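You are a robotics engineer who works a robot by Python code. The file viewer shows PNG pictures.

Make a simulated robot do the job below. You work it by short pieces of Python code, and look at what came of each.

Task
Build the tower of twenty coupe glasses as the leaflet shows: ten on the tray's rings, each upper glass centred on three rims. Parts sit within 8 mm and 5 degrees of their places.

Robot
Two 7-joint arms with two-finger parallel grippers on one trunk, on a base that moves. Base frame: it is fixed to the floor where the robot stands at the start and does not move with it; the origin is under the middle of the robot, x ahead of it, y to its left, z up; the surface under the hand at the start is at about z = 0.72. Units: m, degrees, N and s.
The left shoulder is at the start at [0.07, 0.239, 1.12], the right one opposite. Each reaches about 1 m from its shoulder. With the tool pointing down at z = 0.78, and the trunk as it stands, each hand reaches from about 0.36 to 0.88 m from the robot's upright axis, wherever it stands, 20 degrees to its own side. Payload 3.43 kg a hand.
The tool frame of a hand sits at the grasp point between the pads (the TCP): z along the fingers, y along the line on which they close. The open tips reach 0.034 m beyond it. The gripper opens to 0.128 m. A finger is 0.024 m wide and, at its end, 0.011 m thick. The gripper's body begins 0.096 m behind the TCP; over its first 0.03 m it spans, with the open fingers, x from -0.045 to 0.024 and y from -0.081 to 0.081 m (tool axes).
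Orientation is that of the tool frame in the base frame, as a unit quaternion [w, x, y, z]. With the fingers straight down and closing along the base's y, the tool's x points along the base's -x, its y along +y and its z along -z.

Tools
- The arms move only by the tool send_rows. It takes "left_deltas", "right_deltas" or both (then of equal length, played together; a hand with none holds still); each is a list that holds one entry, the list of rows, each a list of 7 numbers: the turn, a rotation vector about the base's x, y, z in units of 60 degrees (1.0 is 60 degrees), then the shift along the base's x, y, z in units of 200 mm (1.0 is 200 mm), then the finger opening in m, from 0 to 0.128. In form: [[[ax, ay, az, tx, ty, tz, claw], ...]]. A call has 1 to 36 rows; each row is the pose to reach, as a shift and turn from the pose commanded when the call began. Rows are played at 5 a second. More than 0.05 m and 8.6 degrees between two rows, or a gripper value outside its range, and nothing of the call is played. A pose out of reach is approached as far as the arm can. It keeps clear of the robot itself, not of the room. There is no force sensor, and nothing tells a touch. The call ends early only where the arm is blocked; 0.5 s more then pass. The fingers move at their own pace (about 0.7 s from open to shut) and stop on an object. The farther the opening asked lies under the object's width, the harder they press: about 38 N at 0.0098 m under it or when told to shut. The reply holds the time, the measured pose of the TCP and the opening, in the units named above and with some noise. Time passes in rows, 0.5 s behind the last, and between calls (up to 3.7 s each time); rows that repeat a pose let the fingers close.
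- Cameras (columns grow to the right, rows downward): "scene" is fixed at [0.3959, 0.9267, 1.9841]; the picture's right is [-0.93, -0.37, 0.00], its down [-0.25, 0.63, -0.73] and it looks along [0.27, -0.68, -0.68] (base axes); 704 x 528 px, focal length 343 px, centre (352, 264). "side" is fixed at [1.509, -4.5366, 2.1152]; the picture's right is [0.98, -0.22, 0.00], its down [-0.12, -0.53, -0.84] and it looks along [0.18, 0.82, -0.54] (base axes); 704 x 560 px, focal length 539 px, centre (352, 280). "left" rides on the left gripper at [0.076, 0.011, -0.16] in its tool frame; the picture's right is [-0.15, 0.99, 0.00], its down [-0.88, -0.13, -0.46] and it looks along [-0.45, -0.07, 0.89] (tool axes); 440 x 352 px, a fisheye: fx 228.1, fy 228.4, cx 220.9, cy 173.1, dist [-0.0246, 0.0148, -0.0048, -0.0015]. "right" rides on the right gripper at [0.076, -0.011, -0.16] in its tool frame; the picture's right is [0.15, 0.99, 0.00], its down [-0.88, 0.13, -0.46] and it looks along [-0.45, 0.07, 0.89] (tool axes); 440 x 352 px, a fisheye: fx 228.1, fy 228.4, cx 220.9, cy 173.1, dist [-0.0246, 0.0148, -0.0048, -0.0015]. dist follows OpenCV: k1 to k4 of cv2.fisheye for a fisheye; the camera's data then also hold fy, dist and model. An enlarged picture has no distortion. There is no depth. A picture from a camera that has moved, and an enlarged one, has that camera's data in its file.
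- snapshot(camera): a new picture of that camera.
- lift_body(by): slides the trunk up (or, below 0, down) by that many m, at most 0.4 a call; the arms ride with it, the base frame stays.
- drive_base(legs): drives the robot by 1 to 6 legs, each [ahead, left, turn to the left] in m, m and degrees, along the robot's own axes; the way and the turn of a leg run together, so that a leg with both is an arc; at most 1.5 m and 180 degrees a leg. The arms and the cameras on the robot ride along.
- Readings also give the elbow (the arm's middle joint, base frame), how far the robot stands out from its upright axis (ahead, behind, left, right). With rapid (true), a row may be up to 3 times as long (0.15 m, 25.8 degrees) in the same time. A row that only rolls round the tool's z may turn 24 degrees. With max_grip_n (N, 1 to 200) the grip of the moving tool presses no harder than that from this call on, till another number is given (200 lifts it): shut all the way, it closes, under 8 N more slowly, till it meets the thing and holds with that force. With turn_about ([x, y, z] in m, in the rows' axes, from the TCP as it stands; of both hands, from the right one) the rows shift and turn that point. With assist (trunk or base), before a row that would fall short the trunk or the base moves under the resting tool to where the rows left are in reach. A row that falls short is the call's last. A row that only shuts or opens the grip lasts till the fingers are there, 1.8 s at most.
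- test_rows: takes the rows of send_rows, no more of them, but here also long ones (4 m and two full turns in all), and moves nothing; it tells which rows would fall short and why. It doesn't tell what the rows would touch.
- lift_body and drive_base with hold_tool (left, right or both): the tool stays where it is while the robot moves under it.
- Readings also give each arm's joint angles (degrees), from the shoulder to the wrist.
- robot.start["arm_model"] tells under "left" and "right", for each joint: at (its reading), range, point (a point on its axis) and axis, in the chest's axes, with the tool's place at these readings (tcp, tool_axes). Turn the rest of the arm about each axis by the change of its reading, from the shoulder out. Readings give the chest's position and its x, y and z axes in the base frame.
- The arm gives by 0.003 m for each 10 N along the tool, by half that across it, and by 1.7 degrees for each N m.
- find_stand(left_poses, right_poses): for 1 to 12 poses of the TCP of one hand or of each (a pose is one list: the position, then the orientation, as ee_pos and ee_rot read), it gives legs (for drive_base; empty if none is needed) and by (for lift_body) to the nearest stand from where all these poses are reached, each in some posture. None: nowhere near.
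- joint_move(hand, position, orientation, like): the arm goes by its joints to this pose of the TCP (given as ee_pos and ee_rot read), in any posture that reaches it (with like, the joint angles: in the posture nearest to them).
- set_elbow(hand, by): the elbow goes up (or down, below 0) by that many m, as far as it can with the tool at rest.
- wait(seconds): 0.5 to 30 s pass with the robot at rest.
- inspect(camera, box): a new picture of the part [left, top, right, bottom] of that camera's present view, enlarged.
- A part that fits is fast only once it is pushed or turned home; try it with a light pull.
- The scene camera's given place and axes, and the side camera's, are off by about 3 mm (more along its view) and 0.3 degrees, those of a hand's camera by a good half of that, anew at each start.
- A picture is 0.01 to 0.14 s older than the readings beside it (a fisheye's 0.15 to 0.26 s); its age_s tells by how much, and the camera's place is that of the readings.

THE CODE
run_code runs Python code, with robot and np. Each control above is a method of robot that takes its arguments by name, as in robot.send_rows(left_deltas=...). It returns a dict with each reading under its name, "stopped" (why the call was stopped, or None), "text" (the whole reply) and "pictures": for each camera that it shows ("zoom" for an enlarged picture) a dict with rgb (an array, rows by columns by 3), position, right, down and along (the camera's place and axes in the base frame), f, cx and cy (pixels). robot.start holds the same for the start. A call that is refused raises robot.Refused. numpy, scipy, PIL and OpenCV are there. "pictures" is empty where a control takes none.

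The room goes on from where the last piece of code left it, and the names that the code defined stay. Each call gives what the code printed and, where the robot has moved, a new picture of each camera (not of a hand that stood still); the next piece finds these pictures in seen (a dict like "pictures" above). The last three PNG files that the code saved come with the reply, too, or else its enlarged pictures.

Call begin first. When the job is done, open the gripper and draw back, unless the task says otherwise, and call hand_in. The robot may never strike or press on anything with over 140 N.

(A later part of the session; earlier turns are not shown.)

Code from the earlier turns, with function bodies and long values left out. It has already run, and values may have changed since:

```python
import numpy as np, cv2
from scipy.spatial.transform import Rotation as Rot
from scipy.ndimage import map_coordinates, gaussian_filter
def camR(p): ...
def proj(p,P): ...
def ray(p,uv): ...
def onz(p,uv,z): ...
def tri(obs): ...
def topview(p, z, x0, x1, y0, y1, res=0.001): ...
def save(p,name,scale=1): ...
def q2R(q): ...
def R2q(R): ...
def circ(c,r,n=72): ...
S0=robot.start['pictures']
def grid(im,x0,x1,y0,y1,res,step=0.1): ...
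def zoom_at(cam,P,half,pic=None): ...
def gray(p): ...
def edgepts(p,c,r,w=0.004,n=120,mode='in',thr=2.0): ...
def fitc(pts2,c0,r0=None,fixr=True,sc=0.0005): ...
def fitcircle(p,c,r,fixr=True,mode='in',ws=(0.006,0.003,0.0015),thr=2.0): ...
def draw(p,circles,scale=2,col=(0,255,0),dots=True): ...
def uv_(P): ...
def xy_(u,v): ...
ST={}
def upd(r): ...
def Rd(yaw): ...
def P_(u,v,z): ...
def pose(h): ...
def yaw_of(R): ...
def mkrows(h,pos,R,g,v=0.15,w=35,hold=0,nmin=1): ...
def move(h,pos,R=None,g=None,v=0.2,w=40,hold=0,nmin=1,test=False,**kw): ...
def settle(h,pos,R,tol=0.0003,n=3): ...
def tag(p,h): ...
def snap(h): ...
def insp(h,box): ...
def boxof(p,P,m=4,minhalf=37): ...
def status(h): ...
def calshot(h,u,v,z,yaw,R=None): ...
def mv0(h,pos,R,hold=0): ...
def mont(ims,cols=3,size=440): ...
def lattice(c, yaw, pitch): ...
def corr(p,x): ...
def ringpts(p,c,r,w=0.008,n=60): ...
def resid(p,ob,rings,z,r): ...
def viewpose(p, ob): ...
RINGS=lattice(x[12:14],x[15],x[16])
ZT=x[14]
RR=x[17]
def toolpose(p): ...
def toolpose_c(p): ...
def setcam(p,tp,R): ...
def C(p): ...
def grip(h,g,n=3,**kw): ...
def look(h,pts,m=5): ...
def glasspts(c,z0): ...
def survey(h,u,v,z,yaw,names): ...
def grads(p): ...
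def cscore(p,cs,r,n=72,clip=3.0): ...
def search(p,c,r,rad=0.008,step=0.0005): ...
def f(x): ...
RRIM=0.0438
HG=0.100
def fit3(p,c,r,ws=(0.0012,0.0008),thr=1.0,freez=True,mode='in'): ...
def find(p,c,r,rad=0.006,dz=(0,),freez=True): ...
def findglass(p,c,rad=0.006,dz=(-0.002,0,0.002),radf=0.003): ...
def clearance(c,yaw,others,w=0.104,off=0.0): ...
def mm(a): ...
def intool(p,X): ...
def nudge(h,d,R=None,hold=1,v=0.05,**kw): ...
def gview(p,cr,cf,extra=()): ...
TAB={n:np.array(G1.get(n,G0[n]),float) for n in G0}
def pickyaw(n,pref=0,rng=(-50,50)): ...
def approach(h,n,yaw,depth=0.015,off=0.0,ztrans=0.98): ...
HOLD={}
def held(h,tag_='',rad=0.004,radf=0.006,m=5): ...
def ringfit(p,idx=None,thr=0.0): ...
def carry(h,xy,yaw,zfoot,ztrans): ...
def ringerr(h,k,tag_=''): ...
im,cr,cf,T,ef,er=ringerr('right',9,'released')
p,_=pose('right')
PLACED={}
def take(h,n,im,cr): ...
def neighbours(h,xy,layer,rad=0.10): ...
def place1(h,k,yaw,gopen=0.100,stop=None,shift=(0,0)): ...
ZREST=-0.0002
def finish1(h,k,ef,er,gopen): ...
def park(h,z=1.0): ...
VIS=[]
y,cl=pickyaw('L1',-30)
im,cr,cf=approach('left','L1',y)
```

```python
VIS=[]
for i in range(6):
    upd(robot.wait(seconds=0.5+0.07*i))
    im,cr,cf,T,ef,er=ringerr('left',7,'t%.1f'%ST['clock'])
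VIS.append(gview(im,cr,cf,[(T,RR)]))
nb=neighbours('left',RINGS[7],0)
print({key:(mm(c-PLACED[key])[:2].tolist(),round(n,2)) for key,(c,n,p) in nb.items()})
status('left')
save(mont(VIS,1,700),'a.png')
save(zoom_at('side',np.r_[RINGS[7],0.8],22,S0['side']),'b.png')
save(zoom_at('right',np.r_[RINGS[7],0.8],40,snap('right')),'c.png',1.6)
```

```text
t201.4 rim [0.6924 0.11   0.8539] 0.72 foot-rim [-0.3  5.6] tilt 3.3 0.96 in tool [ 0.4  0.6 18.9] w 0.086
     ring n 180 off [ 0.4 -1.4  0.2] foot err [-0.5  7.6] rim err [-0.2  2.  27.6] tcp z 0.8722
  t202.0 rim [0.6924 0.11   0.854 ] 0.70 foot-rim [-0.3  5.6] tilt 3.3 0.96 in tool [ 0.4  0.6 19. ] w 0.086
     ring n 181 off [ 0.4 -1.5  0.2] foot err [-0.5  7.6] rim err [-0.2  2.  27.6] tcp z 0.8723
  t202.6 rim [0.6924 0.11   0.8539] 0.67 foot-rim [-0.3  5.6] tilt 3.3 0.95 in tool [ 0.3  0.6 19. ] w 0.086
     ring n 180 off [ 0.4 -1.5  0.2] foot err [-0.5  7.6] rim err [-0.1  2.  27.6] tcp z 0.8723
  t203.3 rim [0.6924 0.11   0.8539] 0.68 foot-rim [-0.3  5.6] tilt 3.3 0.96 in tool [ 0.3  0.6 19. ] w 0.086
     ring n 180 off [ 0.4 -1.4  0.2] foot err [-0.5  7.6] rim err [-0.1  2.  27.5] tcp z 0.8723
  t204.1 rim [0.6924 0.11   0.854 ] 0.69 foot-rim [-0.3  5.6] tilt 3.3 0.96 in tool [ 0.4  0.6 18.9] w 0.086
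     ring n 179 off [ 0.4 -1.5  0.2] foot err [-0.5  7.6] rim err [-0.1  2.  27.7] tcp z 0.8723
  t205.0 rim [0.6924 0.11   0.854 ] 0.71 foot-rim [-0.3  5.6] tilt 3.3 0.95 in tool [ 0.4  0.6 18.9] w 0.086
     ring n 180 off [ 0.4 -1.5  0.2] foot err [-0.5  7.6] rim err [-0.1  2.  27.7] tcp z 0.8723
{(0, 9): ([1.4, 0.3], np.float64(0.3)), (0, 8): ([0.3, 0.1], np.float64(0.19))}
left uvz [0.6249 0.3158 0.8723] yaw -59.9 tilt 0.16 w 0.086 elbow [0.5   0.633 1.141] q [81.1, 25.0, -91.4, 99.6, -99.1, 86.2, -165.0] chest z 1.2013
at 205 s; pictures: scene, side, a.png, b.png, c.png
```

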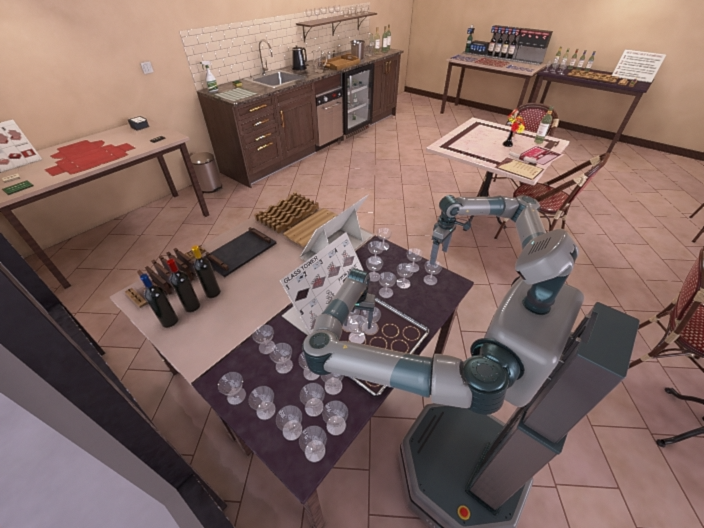

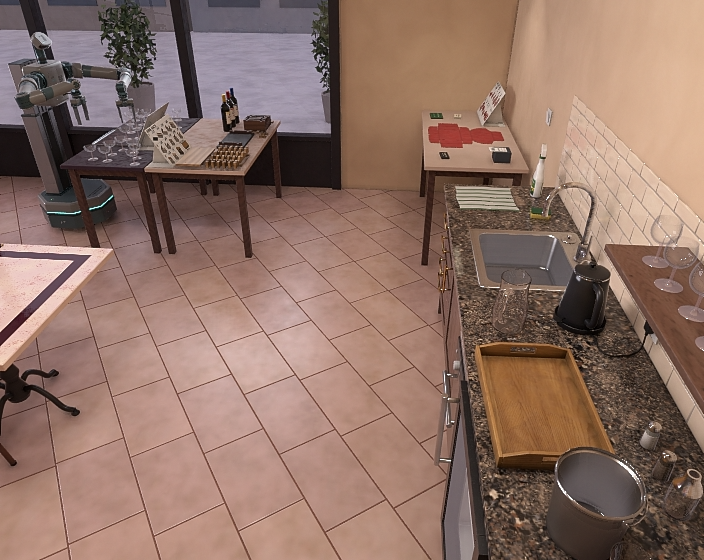

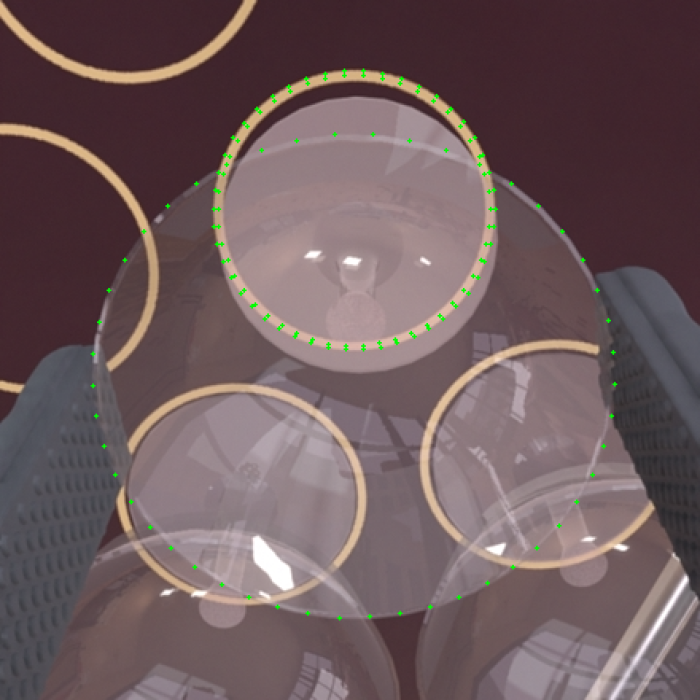

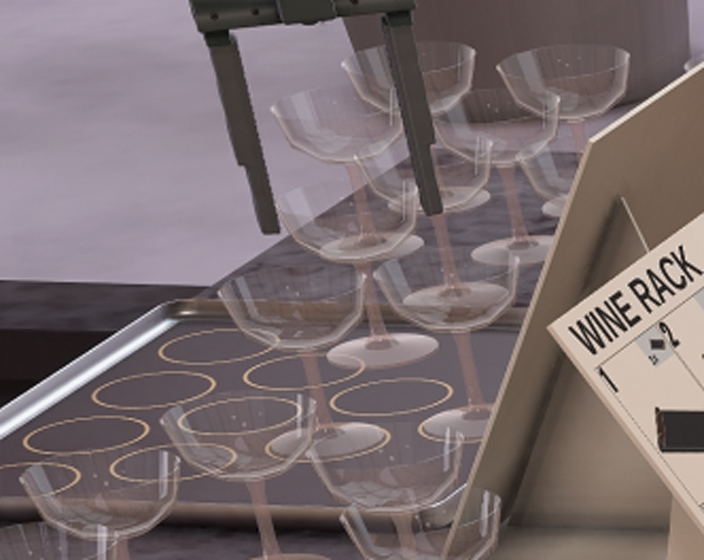

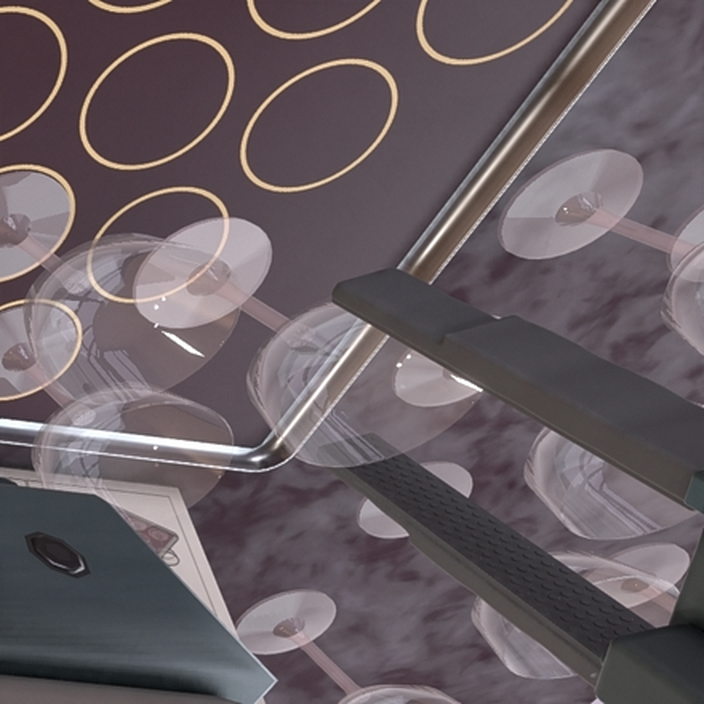

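```python
def ymask(p):
    if '_m' not in p:
        im=gaussian_filter(np.asarray(p['rgb'],float),(0.8,0.8,0))
        m=((im[...,1]-im[...,2]>7)&(im[...,1]>125)).astype(np.uint8)
        p['_m']=cv2.dilate(m,cv2.getStructuringElement(cv2.MORPH_ELLIPSE,(5,5)))>0
    return p['_m']
def grads(p):
    if '_gx' not in p:
        g=gaussian_filter(np.asarray(p['rgb'],float).mean(2),1.0); gy,gx=np.gradient(g); k=~ymask(p)
        p['_gy'],p['_gx']=gy*k,gx*k
    return p['_gx'],p['_gy']
def edgepts(p,c,r,w=0.004,n=120,mode='in',thr=2.0):
    g=gray(p); H,W=g.shape
    uv=proj(p,circ(c,r,n)); t=np.roll(uv,-1,0)-np.roll(uv,1,0); t/=np.linalg.norm(t,axis=1,keepdims=True)+1e-12
    nr=np.stack([t[:,1],-t[:,0]],-1); ce=uv.mean(0)
    nr*=np.sign(((uv-ce)*nr).sum(1))[:,None]
    sc=np.linalg.norm(uv-ce,axis=1).max()/r
    wp=max(2.5,w*sc); s=np.arange(-wp,wp+0.01,0.25)
    pts=uv[:,None,:]+s[None,:,None]*nr[:,None,:]
    prof=0
    for k in (-1.5,0,1.5):
        q=pts+k*t[:,None,:]; prof=prof+map_coordinates(g,[q[...,1],q[...,0]],order=1,mode='nearest')/3
    ok=(pts[...,0].min(1)>1)&(pts[...,0].max(1)<W-2)&(pts[...,1].min(1)>1)&(pts[...,1].max(1)<H-2)
    d=-np.gradient(prof,0.25,axis=1)
    if mode=='abs': d=np.abs(d)
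    mk=map_coordinates(ymask(p).astype(float),[pts[...,1],pts[...,0]],order=0,mode='nearest')>0.5
    d[mk]=0
    i=d.argmax(1); ar=np.arange(n); val=d[ar,i]
    ok&=(val>thr)&(i>0)&(i<len(s)-1)
    ok&=~mk[ar,np.clip(i-1,0,len(s)-1)]&~mk[ar,np.clip(i+1,0,len(s)-1)]
    return pts[ar,i][ok]
im,cr,cf,T,ef,er=ringerr('left',7,'again')
save(gview(im,cr,cf,[(T,RR)]),'a.png',1.5)
def lower1(h,k,gopen=0.100,stop=None,shift=(0,0)):
    shift=np.array(shift,float)
    im,cr,cf,T,ef,er=ringerr(h,k,'z30')
    for zt in (0.010,0.0025):
        if er[2]<zt-0.003: continue
        for rep in range(3):
            e=(ef+er[:2])/2-shift
            if np.linalg.norm(e)>0.006 or np.linalg.norm(ef-er[:2])>0.003: VIS.append(gview(im,cr,cf,[(T,RR)])); raise RuntimeError('far off')
            nudge(h,np.r_[-e,zt-er[2]],v=0.03,hold=3)
            im,cr,cf,T,ef,er=ringerr(h,k,'z%.0f'%(zt*1e3))
            if np.linalg.norm((ef+er[:2])/2-shift)<(0.002 if zt>0.005 else 0.0009): break
        if stop==zt: VIS.append(gview(im,cr,cf,[(T,RR)])); return im,cr,cf,T,ef,er
    finish1(h,k,ef-shift,er,gopen)
def over1(h,k,yaw,shift=(0,0),zlow=0.03):
    shift=np.array(shift,float)
    carry(h,RINGS[k]+shift,yaw,0.86,0.86); R=Rd(yaw)
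    im,cr,nr,cf,nf=held(h,'over',radf=0.004)
    if nr<0.25: VIS.append(gview(im,cr,cf)); raise RuntimeError('poor hold')
    nb=neighbours(h,RINGS[k],0)
    print('  neighbours',{key:(mm(c-PLACED[key])[:2].tolist(),float(round(n,2))) for key,(c,n,p) in nb.items()})
    for key,(c,n,p) in nb.items():
        if n>0.3 and np.linalg.norm((c-PLACED[key])[:2])>0.0035: raise RuntimeError('neighbour off')
    e=(cr[:2]+cf[:2])/2-RINGS[k]-shift
    if np.linalg.norm(e)>0.002: nudge(h,np.r_[-e,0],R); e=np.zeros(2)
    nudge(h,np.r_[-e,ZT+zlow-(cr[2]-HG)],R,v=0.08,hold=2)
def place1(h,k,yaw): over1(h,k,yaw); lower1(h,k)
```

```text
again rim [0.6924 0.11   0.8541] 0.66 foot-rim [ 1.1 -0.4] tilt 0.7 0.78 in tool [ 0.4  0.6 18.9] w 0.086
     ring n 182 off [ 0.4 -1.5  0.2] foot err [0.9 1.7] rim err [-0.1  2.  27.7] tcp z 0.8723
at 205 s; pictures: a.png
```

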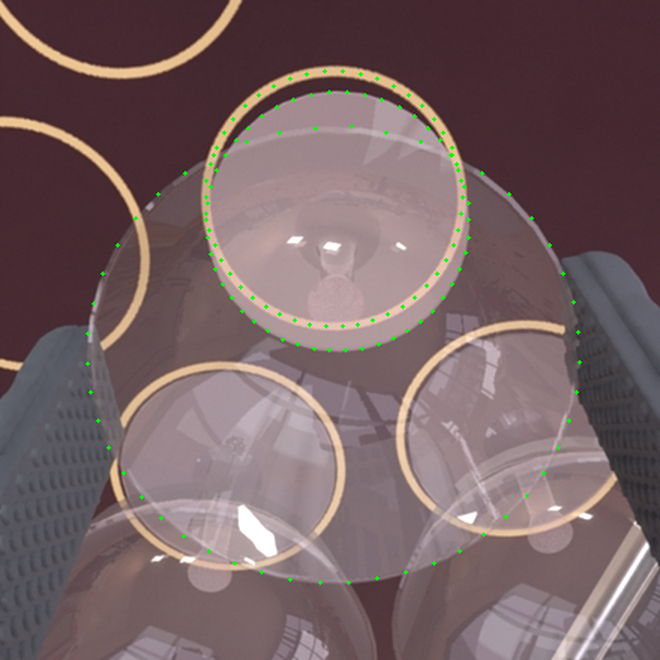

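```python
def upright(h,cr,cf):
    # tool orientation that makes the held glass vertical
    a=(cr-cf)/np.linalg.norm(cr-cf); rv=np.cross(a,[0,0,1.])
    return Rot.from_rotvec(rv)*pose(h)[1]
def over1(h,k,yaw,shift=(0,0),zlow=0.03):
    shift=np.array(shift,float)
    carry(h,RINGS[k]+shift,yaw,0.86,0.86)
    im,cr,nr,cf,nf=held(h,'over',radf=0.004)
    if nr<0.25 or nf<0.3 or np.linalg.norm((cf-cr)[:2])>0.0035: VIS.append(gview(im,cr,cf)); raise RuntimeError('poor hold')
    R=upright(h,cr,cf)
    nb=neighbours(h,RINGS[k],0)
    print('  neighbours',{key:(mm(c-PLACED[key])[:2].tolist(),float(round(n,2))) for key,(c,n,p) in nb.items()})
    for key,(c,n,p) in nb.items():
        if n>0.3 and np.linalg.norm((c-PLACED[key])[:2])>0.0035: raise RuntimeError('neighbour off')
    e=cr[:2]-RINGS[k]-shift
    if np.linalg.norm(e)>0.002: nudge(h,np.r_[-e,0],R); e=np.zeros(2)
    nudge(h,np.r_[-e,ZT+zlow-(cr[2]-HG)],R,v=0.08,hold=2)
VIS=[]
lower1('left',7)
y,cl=pickyaw('L2',0); print('yaw',y,cl)
im,cr,cf=approach('left','L2',y); take('left','L2',im,cr)
place1('left',5,0)
save(mont(VIS,3,500),'a.png')
```

```text
z30 rim [0.6924 0.11   0.8541] 0.66 foot-rim [ 1.  -0.4] tilt 0.6 0.77 in tool [ 0.4  0.6 18.9] w 0.086
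     ring n 183 off [ 0.4 -1.5  0.2] foot err [0.9 1.7] rim err [-0.1  2.  27.7] tcp z 0.8723
  z10 rim [0.6922 0.1085 0.8375] 0.62 foot-rim [ 1.1 -0.4] tilt 0.7 0.61 in tool [ 0.3  0.6 19.1] w 0.086
     ring n 171 off [ 0.6 -1.   1. ] foot err [ 0.7 -0.4] rim err [-0.4  0.1 10.3] tcp z 0.8565
  z2 rim [0.692  0.109  0.8288] 0.66 foot-rim [ 1.  -0.2] tilt 0.6 0.45 in tool [ 0.3  0.6 19.1] w 0.086
     ring n 172 off [ 1.1 -0.7  0.4] foot err [-0.3  0.1] rim err [-1.3  0.3  2.2] tcp z 0.848
  touch rim [0.6918 0.1091 0.8267] 0.64 foot-rim [ 1.  -0.1] tilt 0.6 0.60 in tool [ 0.3  0.6 19. ] w 0.086
     ring n 171 off [ 0.5 -0.5  0.5] foot err [0.2 0.1] rim err [-0.8  0.2 -0. ] tcp z 0.8463
  released rim [0.6927 0.1089 0.8264] 0.73 foot-rim [ 0. -0.] tilt 0.0 0.49 in tool [ 0.2  1.3 19.4] w 0.1002
     ring n 202 off [ 0.6 -0.5  0.6] foot err [ 0.1 -0. ] rim err [ 0.1 -0.  -0.4] tcp z 0.8464
left uvz [0.6243 0.3164 0.98  ] yaw -59.9 tilt 0.16 w 0.1002 elbow [0.503 0.635 1.201] q [89.2, 25.1, -86.3, 101.2, -90.3, 93.5, -163.9] chest z 1.2013
yaw -40 0.018213804019672368
L2 hover: rim [0.6385 0.4703 0.8186] 0.74 foot-rim [ 0.3 -0.4] 1.00 in tool [-0.2  2.5 96.6]
L2 hover: rim [0.6383 0.4703 0.8192] 0.79 foot-rim [ 0.1 -0.2] 1.00 in tool [ 1.2 -1.1 49.9]
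  down: rim [0.6384 0.4696 0.8199] 0.79 foot-rim [ 0.1 -0.1] 1.00 in tool [-0.1 -0.2 17.7]
  lifted rim [0.6388 0.4688 0.8347] 0.81 foot-rim [-0.2 -0.2] tilt 0.2 0.99 in tool [-0.4  0.5 16.9] w 0.086
  over rim [0.6026 0.093  0.9605] 0.57 foot-rim [1.3 0. ] tilt 0.8 0.86 in tool [-0.5  0.7 16.8] w 0.086
  neighbours {(0, 8): ([2.3, 0.8], 0.52), (0, 7): ([2.1, 1.3], 0.45)}
  z30 rim [0.6    0.0898 0.8563] 0.63 foot-rim [0.3 0.2] tilt 0.2 0.83 in tool [-0.5  0.6 17.2] w 0.086
     ring n 239 off [-0.8  0.2 -0.1] foot err [-1.1 -0.4] rim err [-1.4 -0.6 30.3] tcp z 0.8739
  z10 rim [0.6025 0.0901 0.8366] 0.67 foot-rim [0.1 0.2] tilt 0.1 0.35 in tool [-0.5  0.6 17.2] w 0.086
     ring n 203 off [ 1.2 -0.5  0.5] foot err [-0.8  0.6] rim err [-0.9  0.4  9.9] tcp z 0.8547
  z2 rim [0.6023 0.0899 0.8281] 0.68 foot-rim [0.1 0.1] tilt 0.1 0.50 in tool [-0.5  0.7 17.1] w 0.086
     ring n 201 off [-0.1  0.3  0.1] foot err [ 0.3 -0.5] rim err [ 0.2 -0.6  1.9] tcp z 0.8461
  touch rim [0.6033 0.0888 0.8261] 0.71 foot-rim [0.1 0.2] tilt 0.1 0.47 in tool [-0.5  0.7 17.1] w 0.086
     ring n 206 off [ 0.2 -0.7 -0.5] foot err [ 1.  -0.5] rim err [ 0.9 -0.7  0.4] tcp z 0.8435
  released rim [0.6033 0.0889 0.8255] 0.71 foot-rim [-0.1 -0.1] tilt 0.1 0.51 in tool [-0.6  0.2 17.2] w 0.1002
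     ring n 235 off [ 0.2 -0.8 -0.5] foot err [ 0.9 -0.6] rim err [ 1.  -0.6 -0.2] tcp z 0.843
left uvz [0.5458 0.2695 0.9797] yaw -0.5 tilt 0.92 w 0.1002 elbow [0.514 0.603 1.19 ] q [87.9, 21.2, -84.9, 111.9, -89.6, 94.7, -89.8] chest z 1.2038
at 245 s; pictures: scene, left, side, a.png
```

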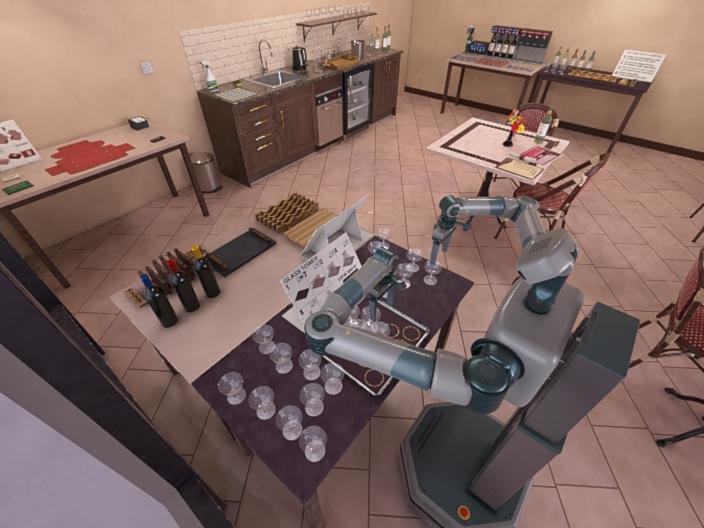

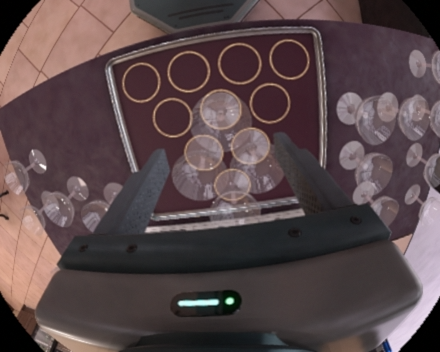

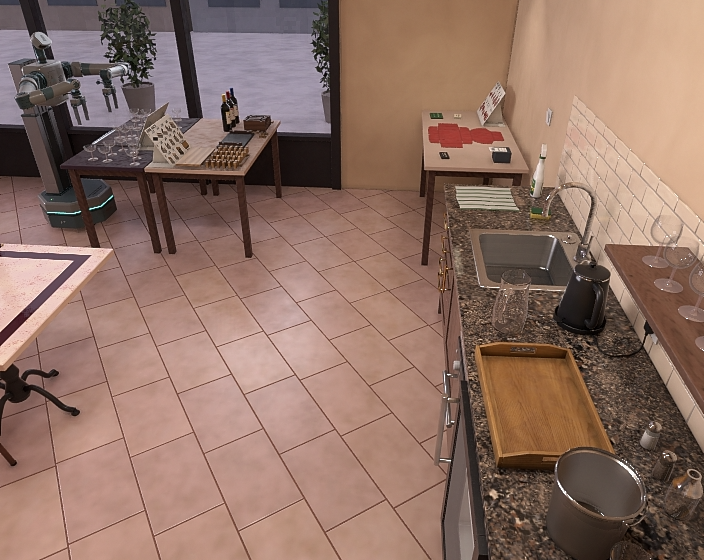

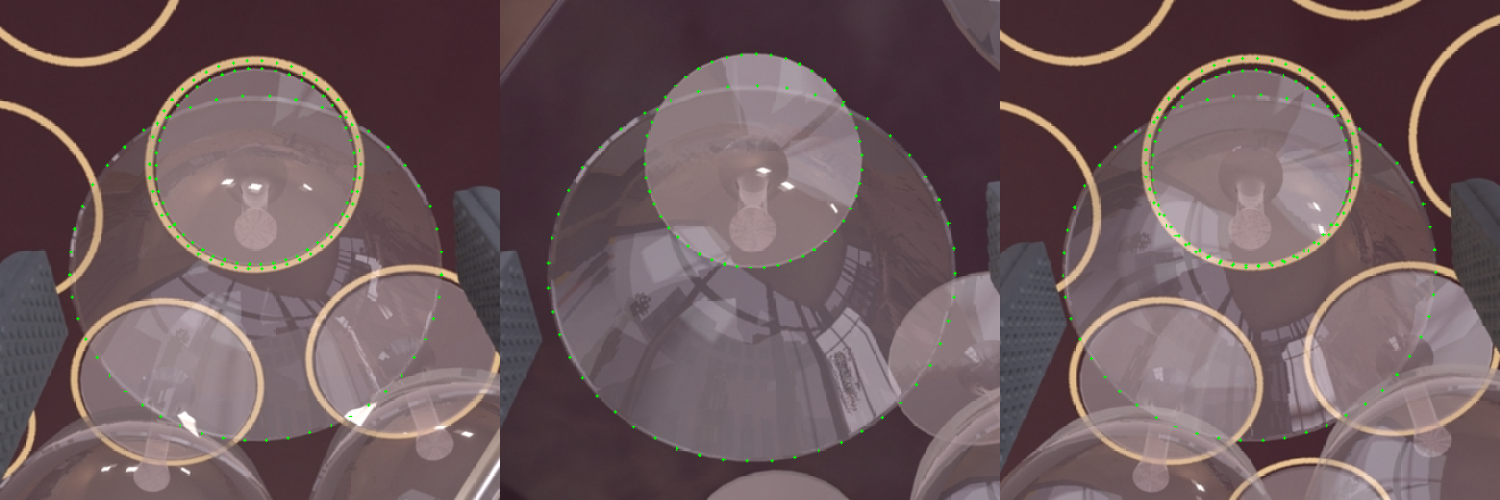

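```python
VIS=[]
for n,k,yaw in (('L3',4,-60),('L4',1,0)):
    y,cl=pickyaw(n,yaw/2); print('yaw',y,cl)
    im,cr,cf=approach('left',n,y); take('left',n,im,cr)
    place1('left',k,yaw)
park('left')
save(mont(VIS,4,400),'a.png')
```

```text
yaw -30 0.03971044462412401
Traceback (most recent call last):
  File "code32", line 5, in <module>
    im,cr,cf=approach('left',n,y); take('left',n,im,cr)
             ~~~~~~~~^^^^^^^^^^^^
  File "code20", line 7, in approach
    move(h,np.r_[c,max(p[2],ztrans)]+o,R,g=0.106)
    ~~~~^^^^^^^^^^^^^^^^^^^^^^^^^^^^^^^^^^^^^^^^^
RuntimeError: not in reach: left hand would fall short: row 18, 19, 20 (row 18: joint 7 at its end (1 is at the shoulder); short by 0.007 m and 1.0 degrees; another posture of the arm reaches the last pose; with assist the robot looks for a place from which the rows are in reach)
at 245 s; pictures: scene, side
```

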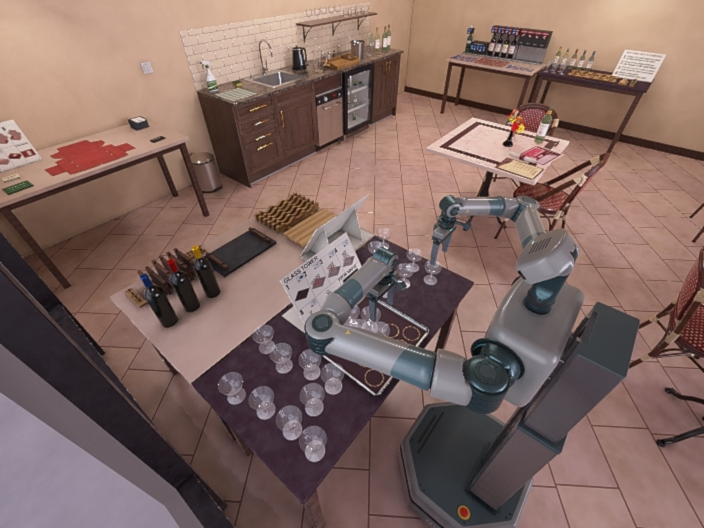

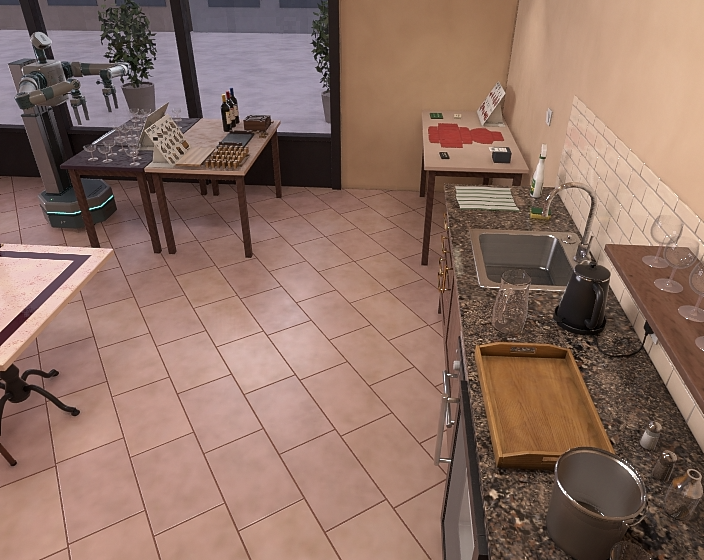

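```python
def autoyaw(h,n):
    return pickyaw(n,15,(-5,70)) if h=='left' else pickyaw(n,-15,(-70,5))
VIS=[]
for n,k,yaw in (('L3',4,-60),('L4',1,0)):
    y,cl=autoyaw('left',n); print('yaw',y,cl); assert cl>0.01
    im,cr,cf=approach('left',n,y); take('left',n,im,cr)
    place1('left',k,yaw)
park('left')
save(mont(VIS,4,400),'a.png')
```

```text
yaw 15 0.05016164695648808
L3 hover: rim [0.6714 0.5752 0.8191] 0.78 foot-rim [ 0.3 -0.2] 1.00 in tool [-0.1  1.4 96.4]
L3 hover: rim [0.6711 0.5758 0.8202] 0.81 foot-rim [-0.1 -0.2] 0.99 in tool [-0.3 -0.7 47.1]
  down: rim [0.6709 0.5753 0.8204] 0.86 foot-rim [ 0. -0.] 0.98 in tool [ 0.5 -0.6 19.5]
  lifted rim [0.6719 0.576  0.8361] 0.74 foot-rim [-0.  -0.1] tilt 0.0 0.99 in tool [ 0.2  0.6 19.8] w 0.0847
  over rim [0.6298 0.1765 0.9585] 0.68 foot-rim [-0.2  0.1] tilt 0.1 0.88 in tool [ 0.1  0.6 20.3] w 0.0847
  neighbours {(0, 7): ([0.7, 1.7], 0.53), (0, 5): ([0.7, 1.3], 0.71)}
  z30 rim [0.6311 0.1784 0.8559] 0.69 foot-rim [-0.   0.1] tilt 0.1 0.82 in tool [ 0.1  0.5 20.4] w 0.0847
     ring n 248 off [ 1.4 -0.1  0.1] foot err [-0.8  0.9] rim err [-0.8  0.8 29.6] tcp z 0.8772
  z10 rim [0.6309 0.1759 0.836 ] 0.64 foot-rim [-0.1  0.1] tilt 0.1 0.56 in tool [ 0.1  0.5 20.5] w 0.0847
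     ring n 219 off [ 0.4 -1.3 -0.5] foot err [-0.  -0.3] rim err [ 0.1 -0.4 10.3] tcp z 0.8563
  z2 rim [0.6312 0.177  0.8291] 0.68 foot-rim [0.1 0.3] tilt 0.2 0.42 in tool [ 0.1  0.6 20.4] w 0.0847
     ring n 203 off [-0.1 -0.7  0.1] foot err [0.9 0.2] rim err [ 0.8 -0.   2.8] tcp z 0.8494
  touch rim [0.6319 0.1766 0.8251] 0.66 foot-rim [0.  0.2] tilt 0.1 0.53 in tool [ 0.1  0.5 20.4] w 0.0847
     ring n 201 off [ 1.1 -0.7 -0.5] foot err [ 0.2 -0.3] rim err [ 0.2 -0.5 -0.6] tcp z 0.8462
  released rim [0.6319 0.1765 0.8252] 0.73 foot-rim [-0.  0.] tilt 0.0 0.57 in tool [-0.1  0.9 20.2] w 0.1001
     ring n 217 off [ 1.2 -0.9 -0.6] foot err [ 0.2 -0.3] rim err [ 0.2 -0.3 -0.4] tcp z 0.846
left uvz [0.5448 0.3613 0.9815] yaw -59.9 tilt 0.11 w 0.1001 elbow [0.478 0.696 1.186] q [87.5, 33.9, -84.0, 118.9, -89.8, 94.9, -155.3] chest z 1.2017
yaw 45 0.021006722292670914
L4 hover: rim [0.707  0.3356 0.8191] 0.77 foot-rim [ 0.1 -0.1] 0.97 in tool [ 1.8  0.5 94.1]
L4 hover: rim [0.7069 0.3362 0.8201] 0.78 foot-rim [ 0.1 -0. ] 0.99 in tool [ 0.7 -0.3 49.6]
  down: rim [0.7072 0.3366 0.8202] 0.71 foot-rim [ 0.1 -0.1] 0.98 in tool [ 0.4 -0.8 17.8]
  down: rim [0.7066 0.3357 0.8207] 0.71 foot-rim [ 0.1 -0.2] 0.98 in tool [-0.4 -0.1 18.9]
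  lifted rim [0.7066 0.3358 0.8352] 0.64 foot-rim [-0.1 -0.1] tilt 0.1 0.98 in tool [-0.1  0.6 18.7] w 0.0847
  over rim [0.5412 0.1588 0.9579] 0.70 foot-rim [-0.4  0.2] tilt 0.2 0.80 in tool [-0.5  0.9 19.5] w 0.0847
  neighbours {(0, 5): ([-1.9, -2.3], 0.59), (0, 4): ([-1.2, -2.3], 0.44)}
  z30 rim [0.5408 0.1587 0.8574] 0.59 foot-rim [ 0.2 -0. ] tilt 0.1 0.84 in tool [-0.2  0.7 19.1] w 0.0847
     ring n 238 off [ 0.  -0.2  0.4] foot err [0.5 0.4] rim err [ 0.3  0.4 30.9] tcp z 0.8773
  z10 rim [0.5406 0.159  0.8358] 0.62 foot-rim [ 0.1 -0. ] tilt 0.1 0.46 in tool [-0.2  0.6 19.1] w 0.0847
     ring n 179 off [0.3 0.2 0.3] foot err [-0.2  0.2] rim err [-0.3  0.3  9.3] tcp z 0.855
  z2 rim [0.5402 0.158  0.8291] 0.66 foot-rim [ 0.  -0.2] tilt 0.1 0.47 in tool [-0.2  0.6 19. ] w 0.0847
     ring n 159 off [-0.  -0.4 -0.1] foot err [-0.3 -0.3] rim err [-0.4 -0.1  3.1] tcp z 0.8495
  touch rim [0.5406 0.1591 0.8262] 0.68 foot-rim [-0.1  0.1] tilt 0.1 0.56 in tool [-0.2  0.7 19.2] w 0.0847
     ring n 191 off [0.1 0.9 0.2] foot err [-0.1 -0.3] rim err [-0.  -0.4 -0.2] tcp z 0.8456
  released rim [0.5411 0.158  0.8259] 0.74 foot-rim [-0.2 -0.1] tilt 0.1 0.58 in tool [-0.5  0.3 18.7] w 0.0999
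     ring n 209 off [ 0.4 -0.4 -0.2] foot err [-0.  -0.2] rim err [ 0.2 -0.1 -0.1] tcp z 0.8454
left uvz [0.4651 0.3152 0.9831] yaw 0.1 tilt 0.46 w 0.0999 elbow [0.5   0.648 1.186] q [88.9, 27.5, -83.6, 129.9, -87.6, 95.4, -77.6] chest z 1.1901
at 313 s; pictures: scene, left, side, a.png
```

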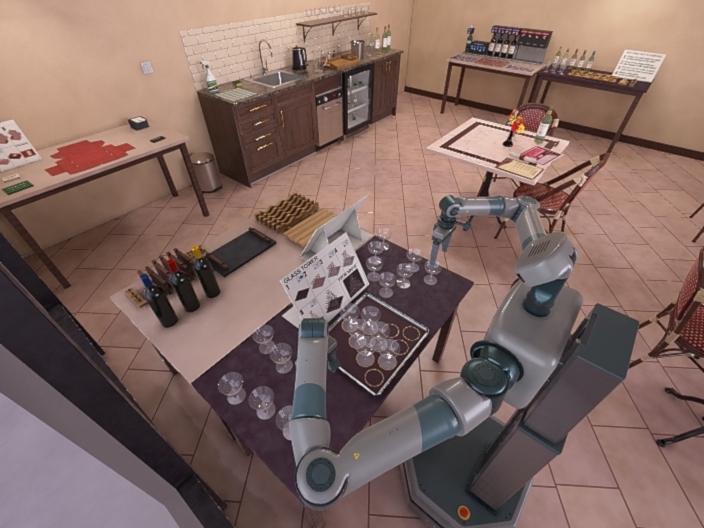

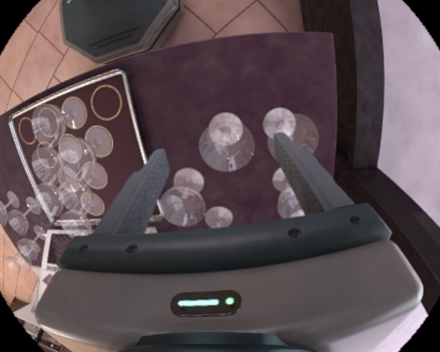

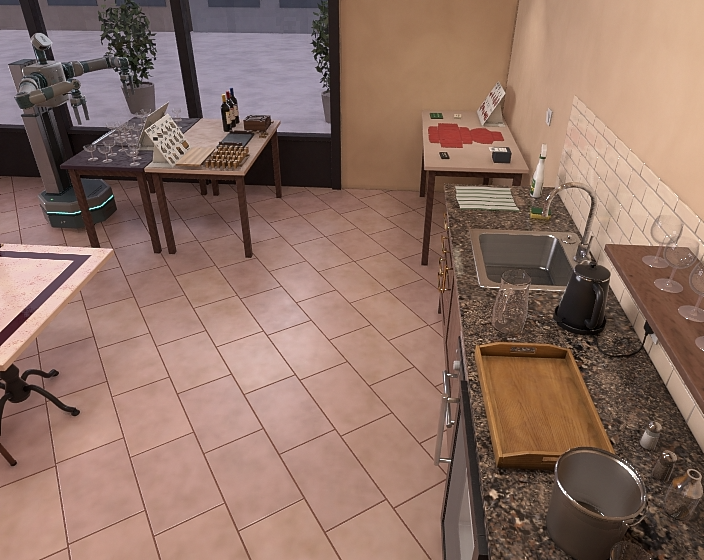

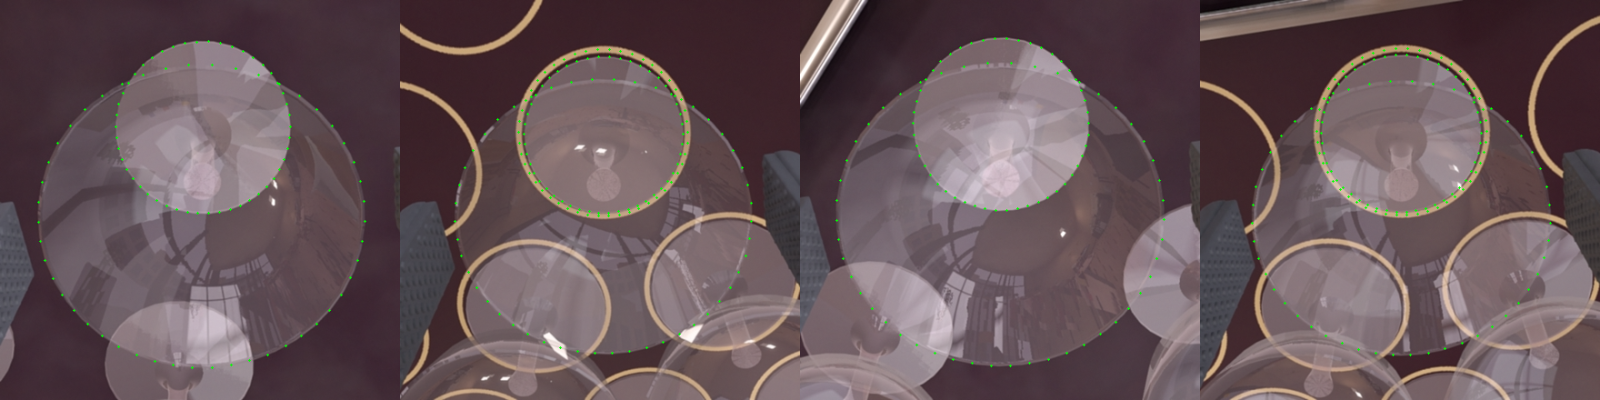

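```python
VIS=[]
y,cl=autoyaw('right','R3'); print('yaw',y,cl); assert cl>0.01
im,cr,cf=approach('right','R3',y); take('right','R3',im,cr)
place1('right',6,55)
for off in (0,0.006,0.007,0.008):
    for w in (0.086,0.092,0.094):
        print(off,w,[round(clearance(RINGS[2],yw,[PLACED[(0,j)]],w,off)*1e3,1) for yw in (30,) for j in (1,5,6)])
save(mont(VIS,2,500),'a.png')
```

```text
yaw -15 0.038296278355210926
R3 hover: rim [ 0.474  -0.3833  0.8187] 0.73 foot-rim [ 0.2 -0.2] 0.98 in tool [ 1.1 -3.6 94.9]
R3 hover: rim [ 0.473  -0.3832  0.8199] 0.79 foot-rim [ 0.1 -0.2] 0.99 in tool [ 0.4 -0.2 47.2]
  down: rim [ 0.4737 -0.3814  0.8193] 0.79 foot-rim [ 0.1 -0.3] 0.99 in tool [-0.3  1.1 19.2]
  down: rim [ 0.4746 -0.3829  0.8203] 0.78 foot-rim [ 0. -0.] 0.99 in tool [ 0.4 -1.  18.2]
  down: rim [ 0.4741 -0.3826  0.8202] 0.77 foot-rim [ 0.  -0.1] 1.00 in tool [ 0.8 -0.4 19.4]
  lifted rim [ 0.4742 -0.3809  0.8345] 0.71 foot-rim [-0.  -0.6] tilt 0.4 0.99 in tool [-0.1  0.7 19.9] w 0.085
  over rim [0.5751 0.0013 0.96  ] 0.48 foot-rim [ 0.1 -0.1] tilt 0.0 0.88 in tool [-0.1  0.8 19.9] w 0.085
  neighbours {(0, 8): ([0.4, -0.7], 0.6), (0, 5): ([0.3, -0.9], 0.46)}
  z30 rim [0.5734 0.0025 0.8554] 0.47 foot-rim [0.3 0.1] tilt 0.2 0.78 in tool [-0.1  0.8 20.8] w 0.085
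     ring n 235 off [-0.1 -0.1 -1.3] foot err [-0.  -0.1] rim err [-0.3 -0.2 30.6] tcp z 0.8758
  z10 rim [0.5733 0.0028 0.8358] 0.52 foot-rim [ 0.1 -0. ] tilt 0.1 0.58 in tool [-0.1  0.8 20.4] w 0.085
     ring n 192 off [-0.1 -0.2 -0.4] foot err [-0.3  0.3] rim err [-0.4  0.4 10. ] tcp z 0.8559
  z2 rim [0.5737 0.0019 0.8272] 0.52 foot-rim [ 0.  -0.1] tilt 0.1 0.42 in tool [-0.1  0.7 20. ] w 0.085
     ring n 176 off [-0.4 -0.8 -1.7] foot err [ 0.2 -0.2] rim err [ 0.2 -0.1  2.7] tcp z 0.8469
  touch rim [0.5729 0.003  0.8268] 0.61 foot-rim [-0.  0.] tilt 0.0 0.46 in tool [-0.1  0.7 19.9] w 0.085
     ring n 186 off [-0.6 -0.2  0.6] foot err [-0.3  0.5] rim err [-0.3  0.5  0.1] tcp z 0.8463
  released rim [0.5735 0.0034 0.8261] 0.69 foot-rim [-0. -0.] tilt 0.0 0.42 in tool [ 0.2  0.7 19.1] w 0.1001
     ring n 220 off [ 0.1  0.  -0.2] foot err [-0.5  0.6] rim err [-0.4  0.7  0.1] tcp z 0.8456
right uvz [0.5458 0.1772 0.9812] yaw 54.6 tilt 0.26 w 0.1001 elbow [ 0.502 -0.154  1.161] q [84.1, 25.8, -78.9, 115.4, -91.1, 100.0, -145.7] chest z 1.196
0 0.086 [np.float64(-1.9), np.float64(47.3), np.float64(-2.5)]
0 0.092 [np.float64(-3.5), np.float64(48.7), np.float64(-4.2)]
0 0.094 [np.float64(-4.1), np.float64(49.2), np.float64(-4.7)]
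0.006 0.086 [np.float64(3.1), np.float64(52.6), np.float64(2.5)]
0.006 0.092 [np.float64(1.6), np.float64(54.0), np.float64(1.0)]
0.006 0.094 [np.float64(1.2), np.float64(54.4), np.float64(0.6)]
0.007 0.086 [np.float64(4.0), np.float64(53.5), np.float64(3.4)]
0.007 0.092 [np.float64(2.5), np.float64(54.9), np.float64(1.9)]
0.007 0.094 [np.float64(2.1), np.float64(55.3), np.float64(1.5)]
0.008 0.086 [np.float64(4.9), np.float64(54.4), np.float64(4.2)]
0.008 0.092 [np.float64(3.4), np.float64(55.8), np.float64(2.8)]
0.008 0.094 [np.float64(3.0), np.float64(56.2), np.float64(2.4)]
at 343 s; pictures: scene, right, side, a.png
```

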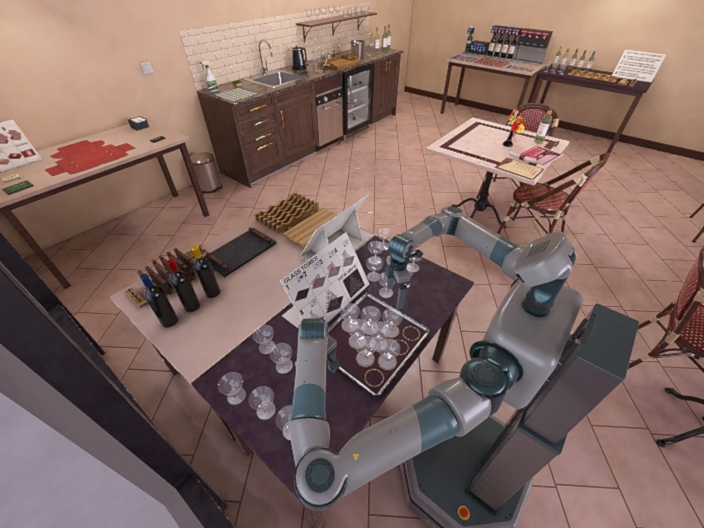

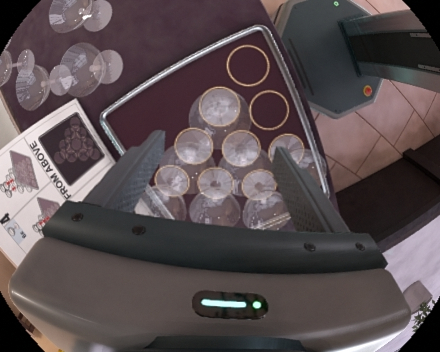

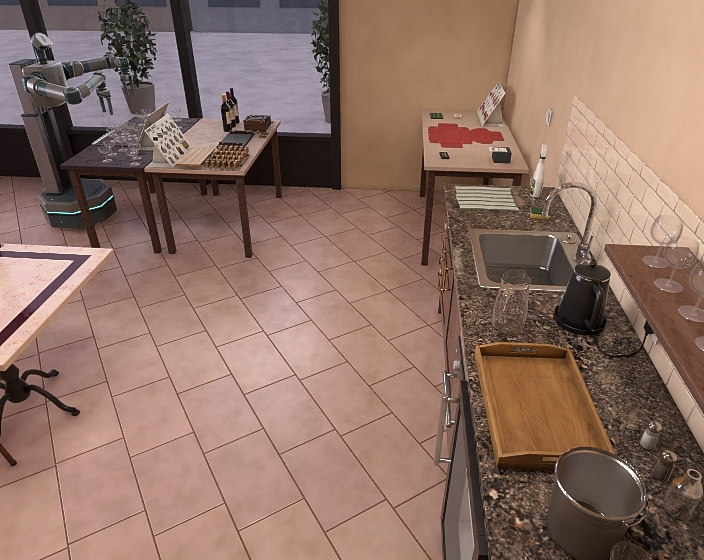

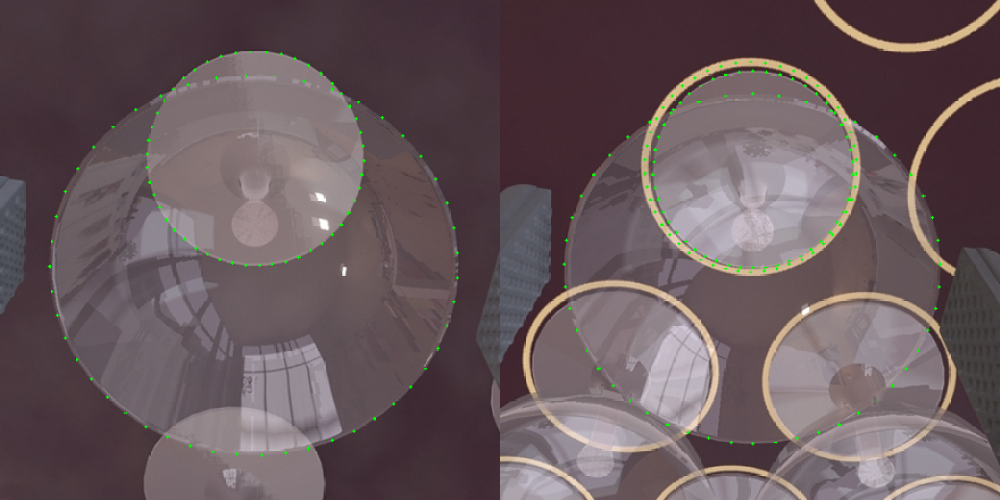

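```python
VIS=[]
y,cl=pickyaw('R5',-5,(-30,5)); print('yaw',y,cl,clearance(TAB['R5'],y,[c for k,c in TAB.items() if k!='R5'],0.106,0.0075))
im,cr,cf=approach('right','R5',y,off=0.0075); take('right','R5',im,cr)
upd(robot.wait(seconds=2))
im,cr,nr,cf,nf=held('right','after 2 s'); VIS.append(gview(im,cr,cf))
save(mont(VIS,2,600),'a.png')
```

```text
yaw -5 0.023887541847960457 0.020518242814146
R5 hover: rim [ 0.5818 -0.4421  0.8187] 0.74 foot-rim [-0.2 -0.2] 0.99 in tool [-8.7 -2.4 96.7]
R5 hover: rim [ 0.5821 -0.4418  0.8194] 0.82 foot-rim [ 0.1 -0.2] 0.99 in tool [-7.  -0.9 49. ]
  down: rim [ 0.5816 -0.4413  0.8198] 0.84 foot-rim [ 0.  -0.2] 1.00 in tool [-6.5 -0.3 19.1]
  down: rim [ 0.5815 -0.4418  0.8201] 0.85 foot-rim [-0.  -0.2] 1.00 in tool [-8.   0.2 18.2]
  lifted rim [ 0.5821 -0.4413  0.8349] 0.79 foot-rim [-0.  -0.4] tilt 0.2 0.99 in tool [-8.2  0.5 17.8] w 0.0863
  after 2 s rim [ 0.5818 -0.4412  0.835 ] 0.79 foot-rim [-0.  -0.4] tilt 0.2 0.99 in tool [-8.2  0.5 17.8] w 0.0863
at 359 s; pictures: scene, right, side, a.png
```

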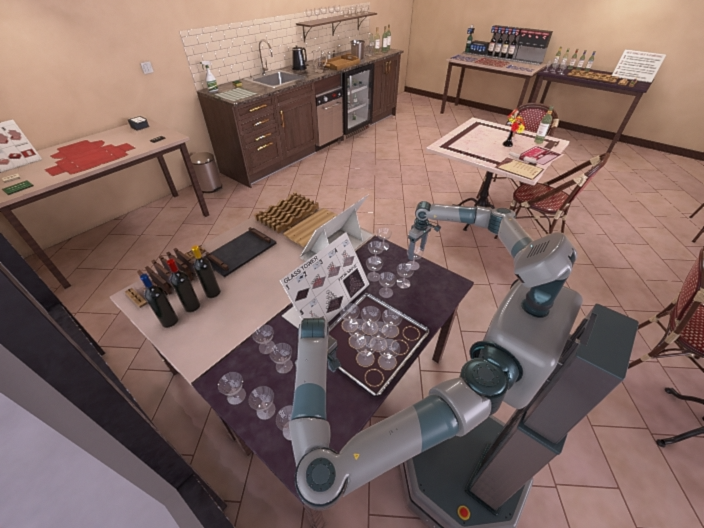

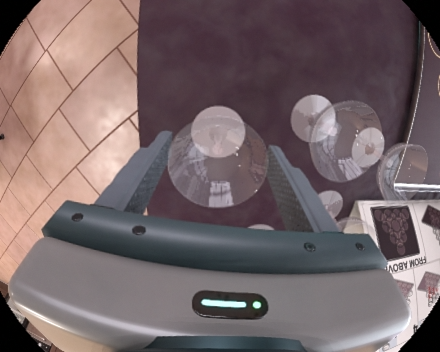

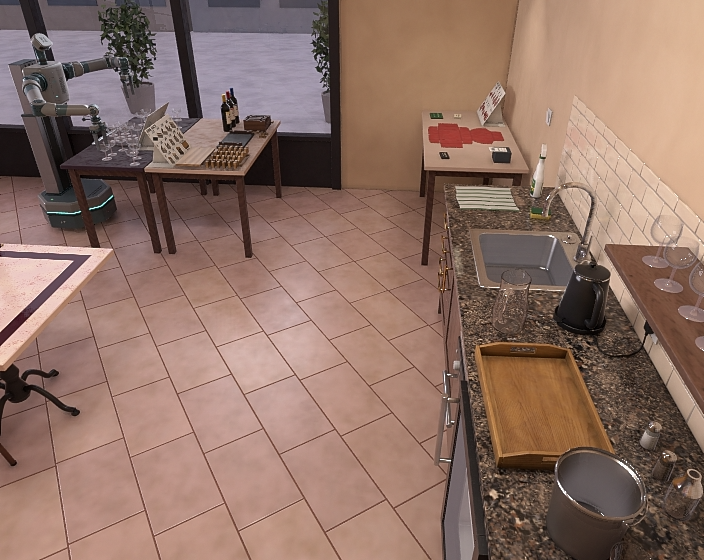

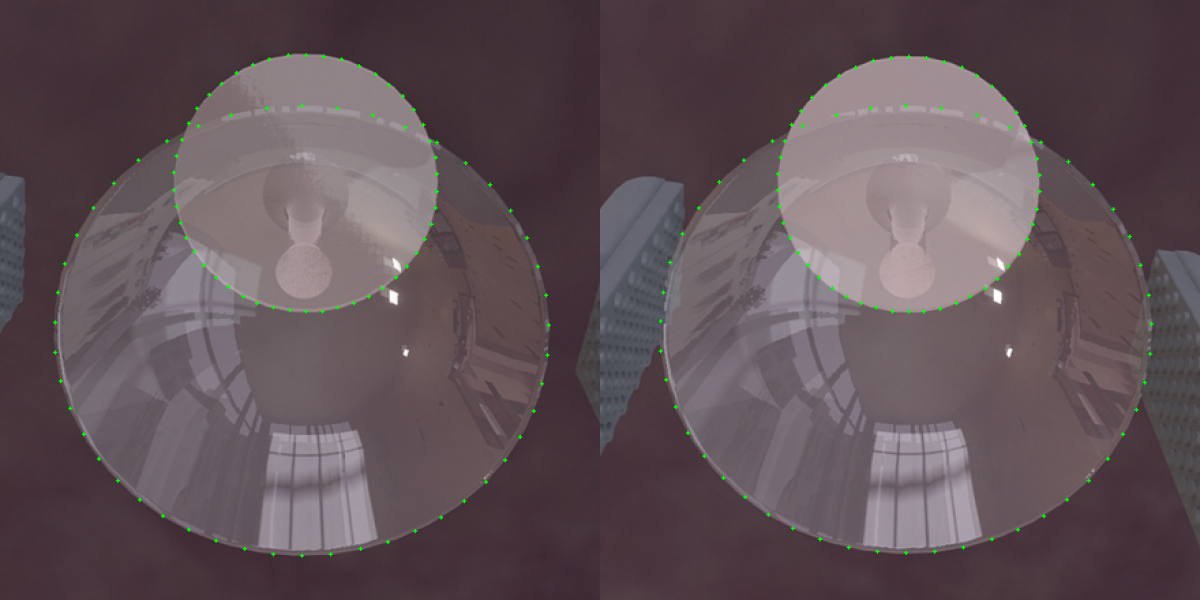

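```python
VIS=[]
sh=Rd(30).apply([0.0008,0,0])[:2]
over1('right',2,30,shift=sh)
im,cr,cf,T,ef,er=ringerr('right',2,'z30')
for rep in range(3):
    e=(ef+er[:2])/2-sh
    nudge('right',np.r_[-e,0.021-er[2]],v=0.03,hold=3)
    im,cr,cf,T,ef,er=ringerr('right',2,'z21')
    if np.linalg.norm((ef+er[:2])/2-sh)<0.0009: break
status('right')
def fingerclear(im,T,k,w):
    off=T[:2]-RINGS[k]; out={}
    c=im['bp']+im['bR'].apply([0,0.0007,0.02])
    for j in (1,6): out[j]=round(1e3*clearance(c[:2]-off,yaw_of(im['bR']),[PLACED[(0,j)]],w),1)
    return out
print(fingerclear(im,T,2,0.0863),fingerclear(im,T,2,0.092))
wide=C(insp('right',[110,70,330,240]))
save(draw(wide,[(PLACED[(0,j)]+np.r_[T[:2]-RINGS[2],0],RRIM) for j in (1,5,6)],2),'a.png')
```

```text
over rim [0.5114 0.071  0.9605] 0.52 foot-rim [0.8 0.4] tilt 0.5 0.77 in tool [-8.1  0.6 17.6] w 0.0863
  neighbours {(0, 5): ([-0.6, 0.3], 0.62), (0, 1): ([-0.6, 0.2], 0.59), (0, 6): ([-0.2, 0.6], 0.69)}
  z30 rim [0.5098 0.0718 0.854 ] 0.62 foot-rim [-0.7 -0.3] tilt 0.4 0.81 in tool [-8.3  0.5 18.4] w 0.0863
     ring n 237 off [-0.5 -0.2 -1.1] foot err [-2.6  0.7] rim err [-1.9  1.  28.9] tcp z 0.872
  z21 rim [0.5127 0.0712 0.8474] 0.63 foot-rim [-0.7 -0.3] tilt 0.5 0.85 in tool [-8.3  0.5 18.3] w 0.0863
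     ring n 232 off [-0.3  0.5 -0.4] foot err [-0.  -0.6] rim err [ 0.7 -0.4 21.7] tcp z 0.866
  z21 rim [0.5116 0.0712 0.8468] 0.62 foot-rim [-0.7 -0.3] tilt 0.4 0.82 in tool [-8.3  0.5 18.3] w 0.0863
     ring n 209 off [-0.4 -0.2  0.1] foot err [-0.9  0.1] rim err [-0.2  0.4 20.5] tcp z 0.8648
right uvz [0.4577 0.219  0.8648] yaw 29.9 tilt 0.41 w 0.0863 elbow [ 0.513 -0.116  1.102] q [78.0, 20.3, -91.8, 124.8, -102.5, 91.4, -105.4] chest z 1.1869
{1: np.float64(4.8), 6: np.float64(4.9)} {1: np.float64(3.5), 6: np.float64(3.5)}
at 372 s; pictures: scene, right, side, a.png
```

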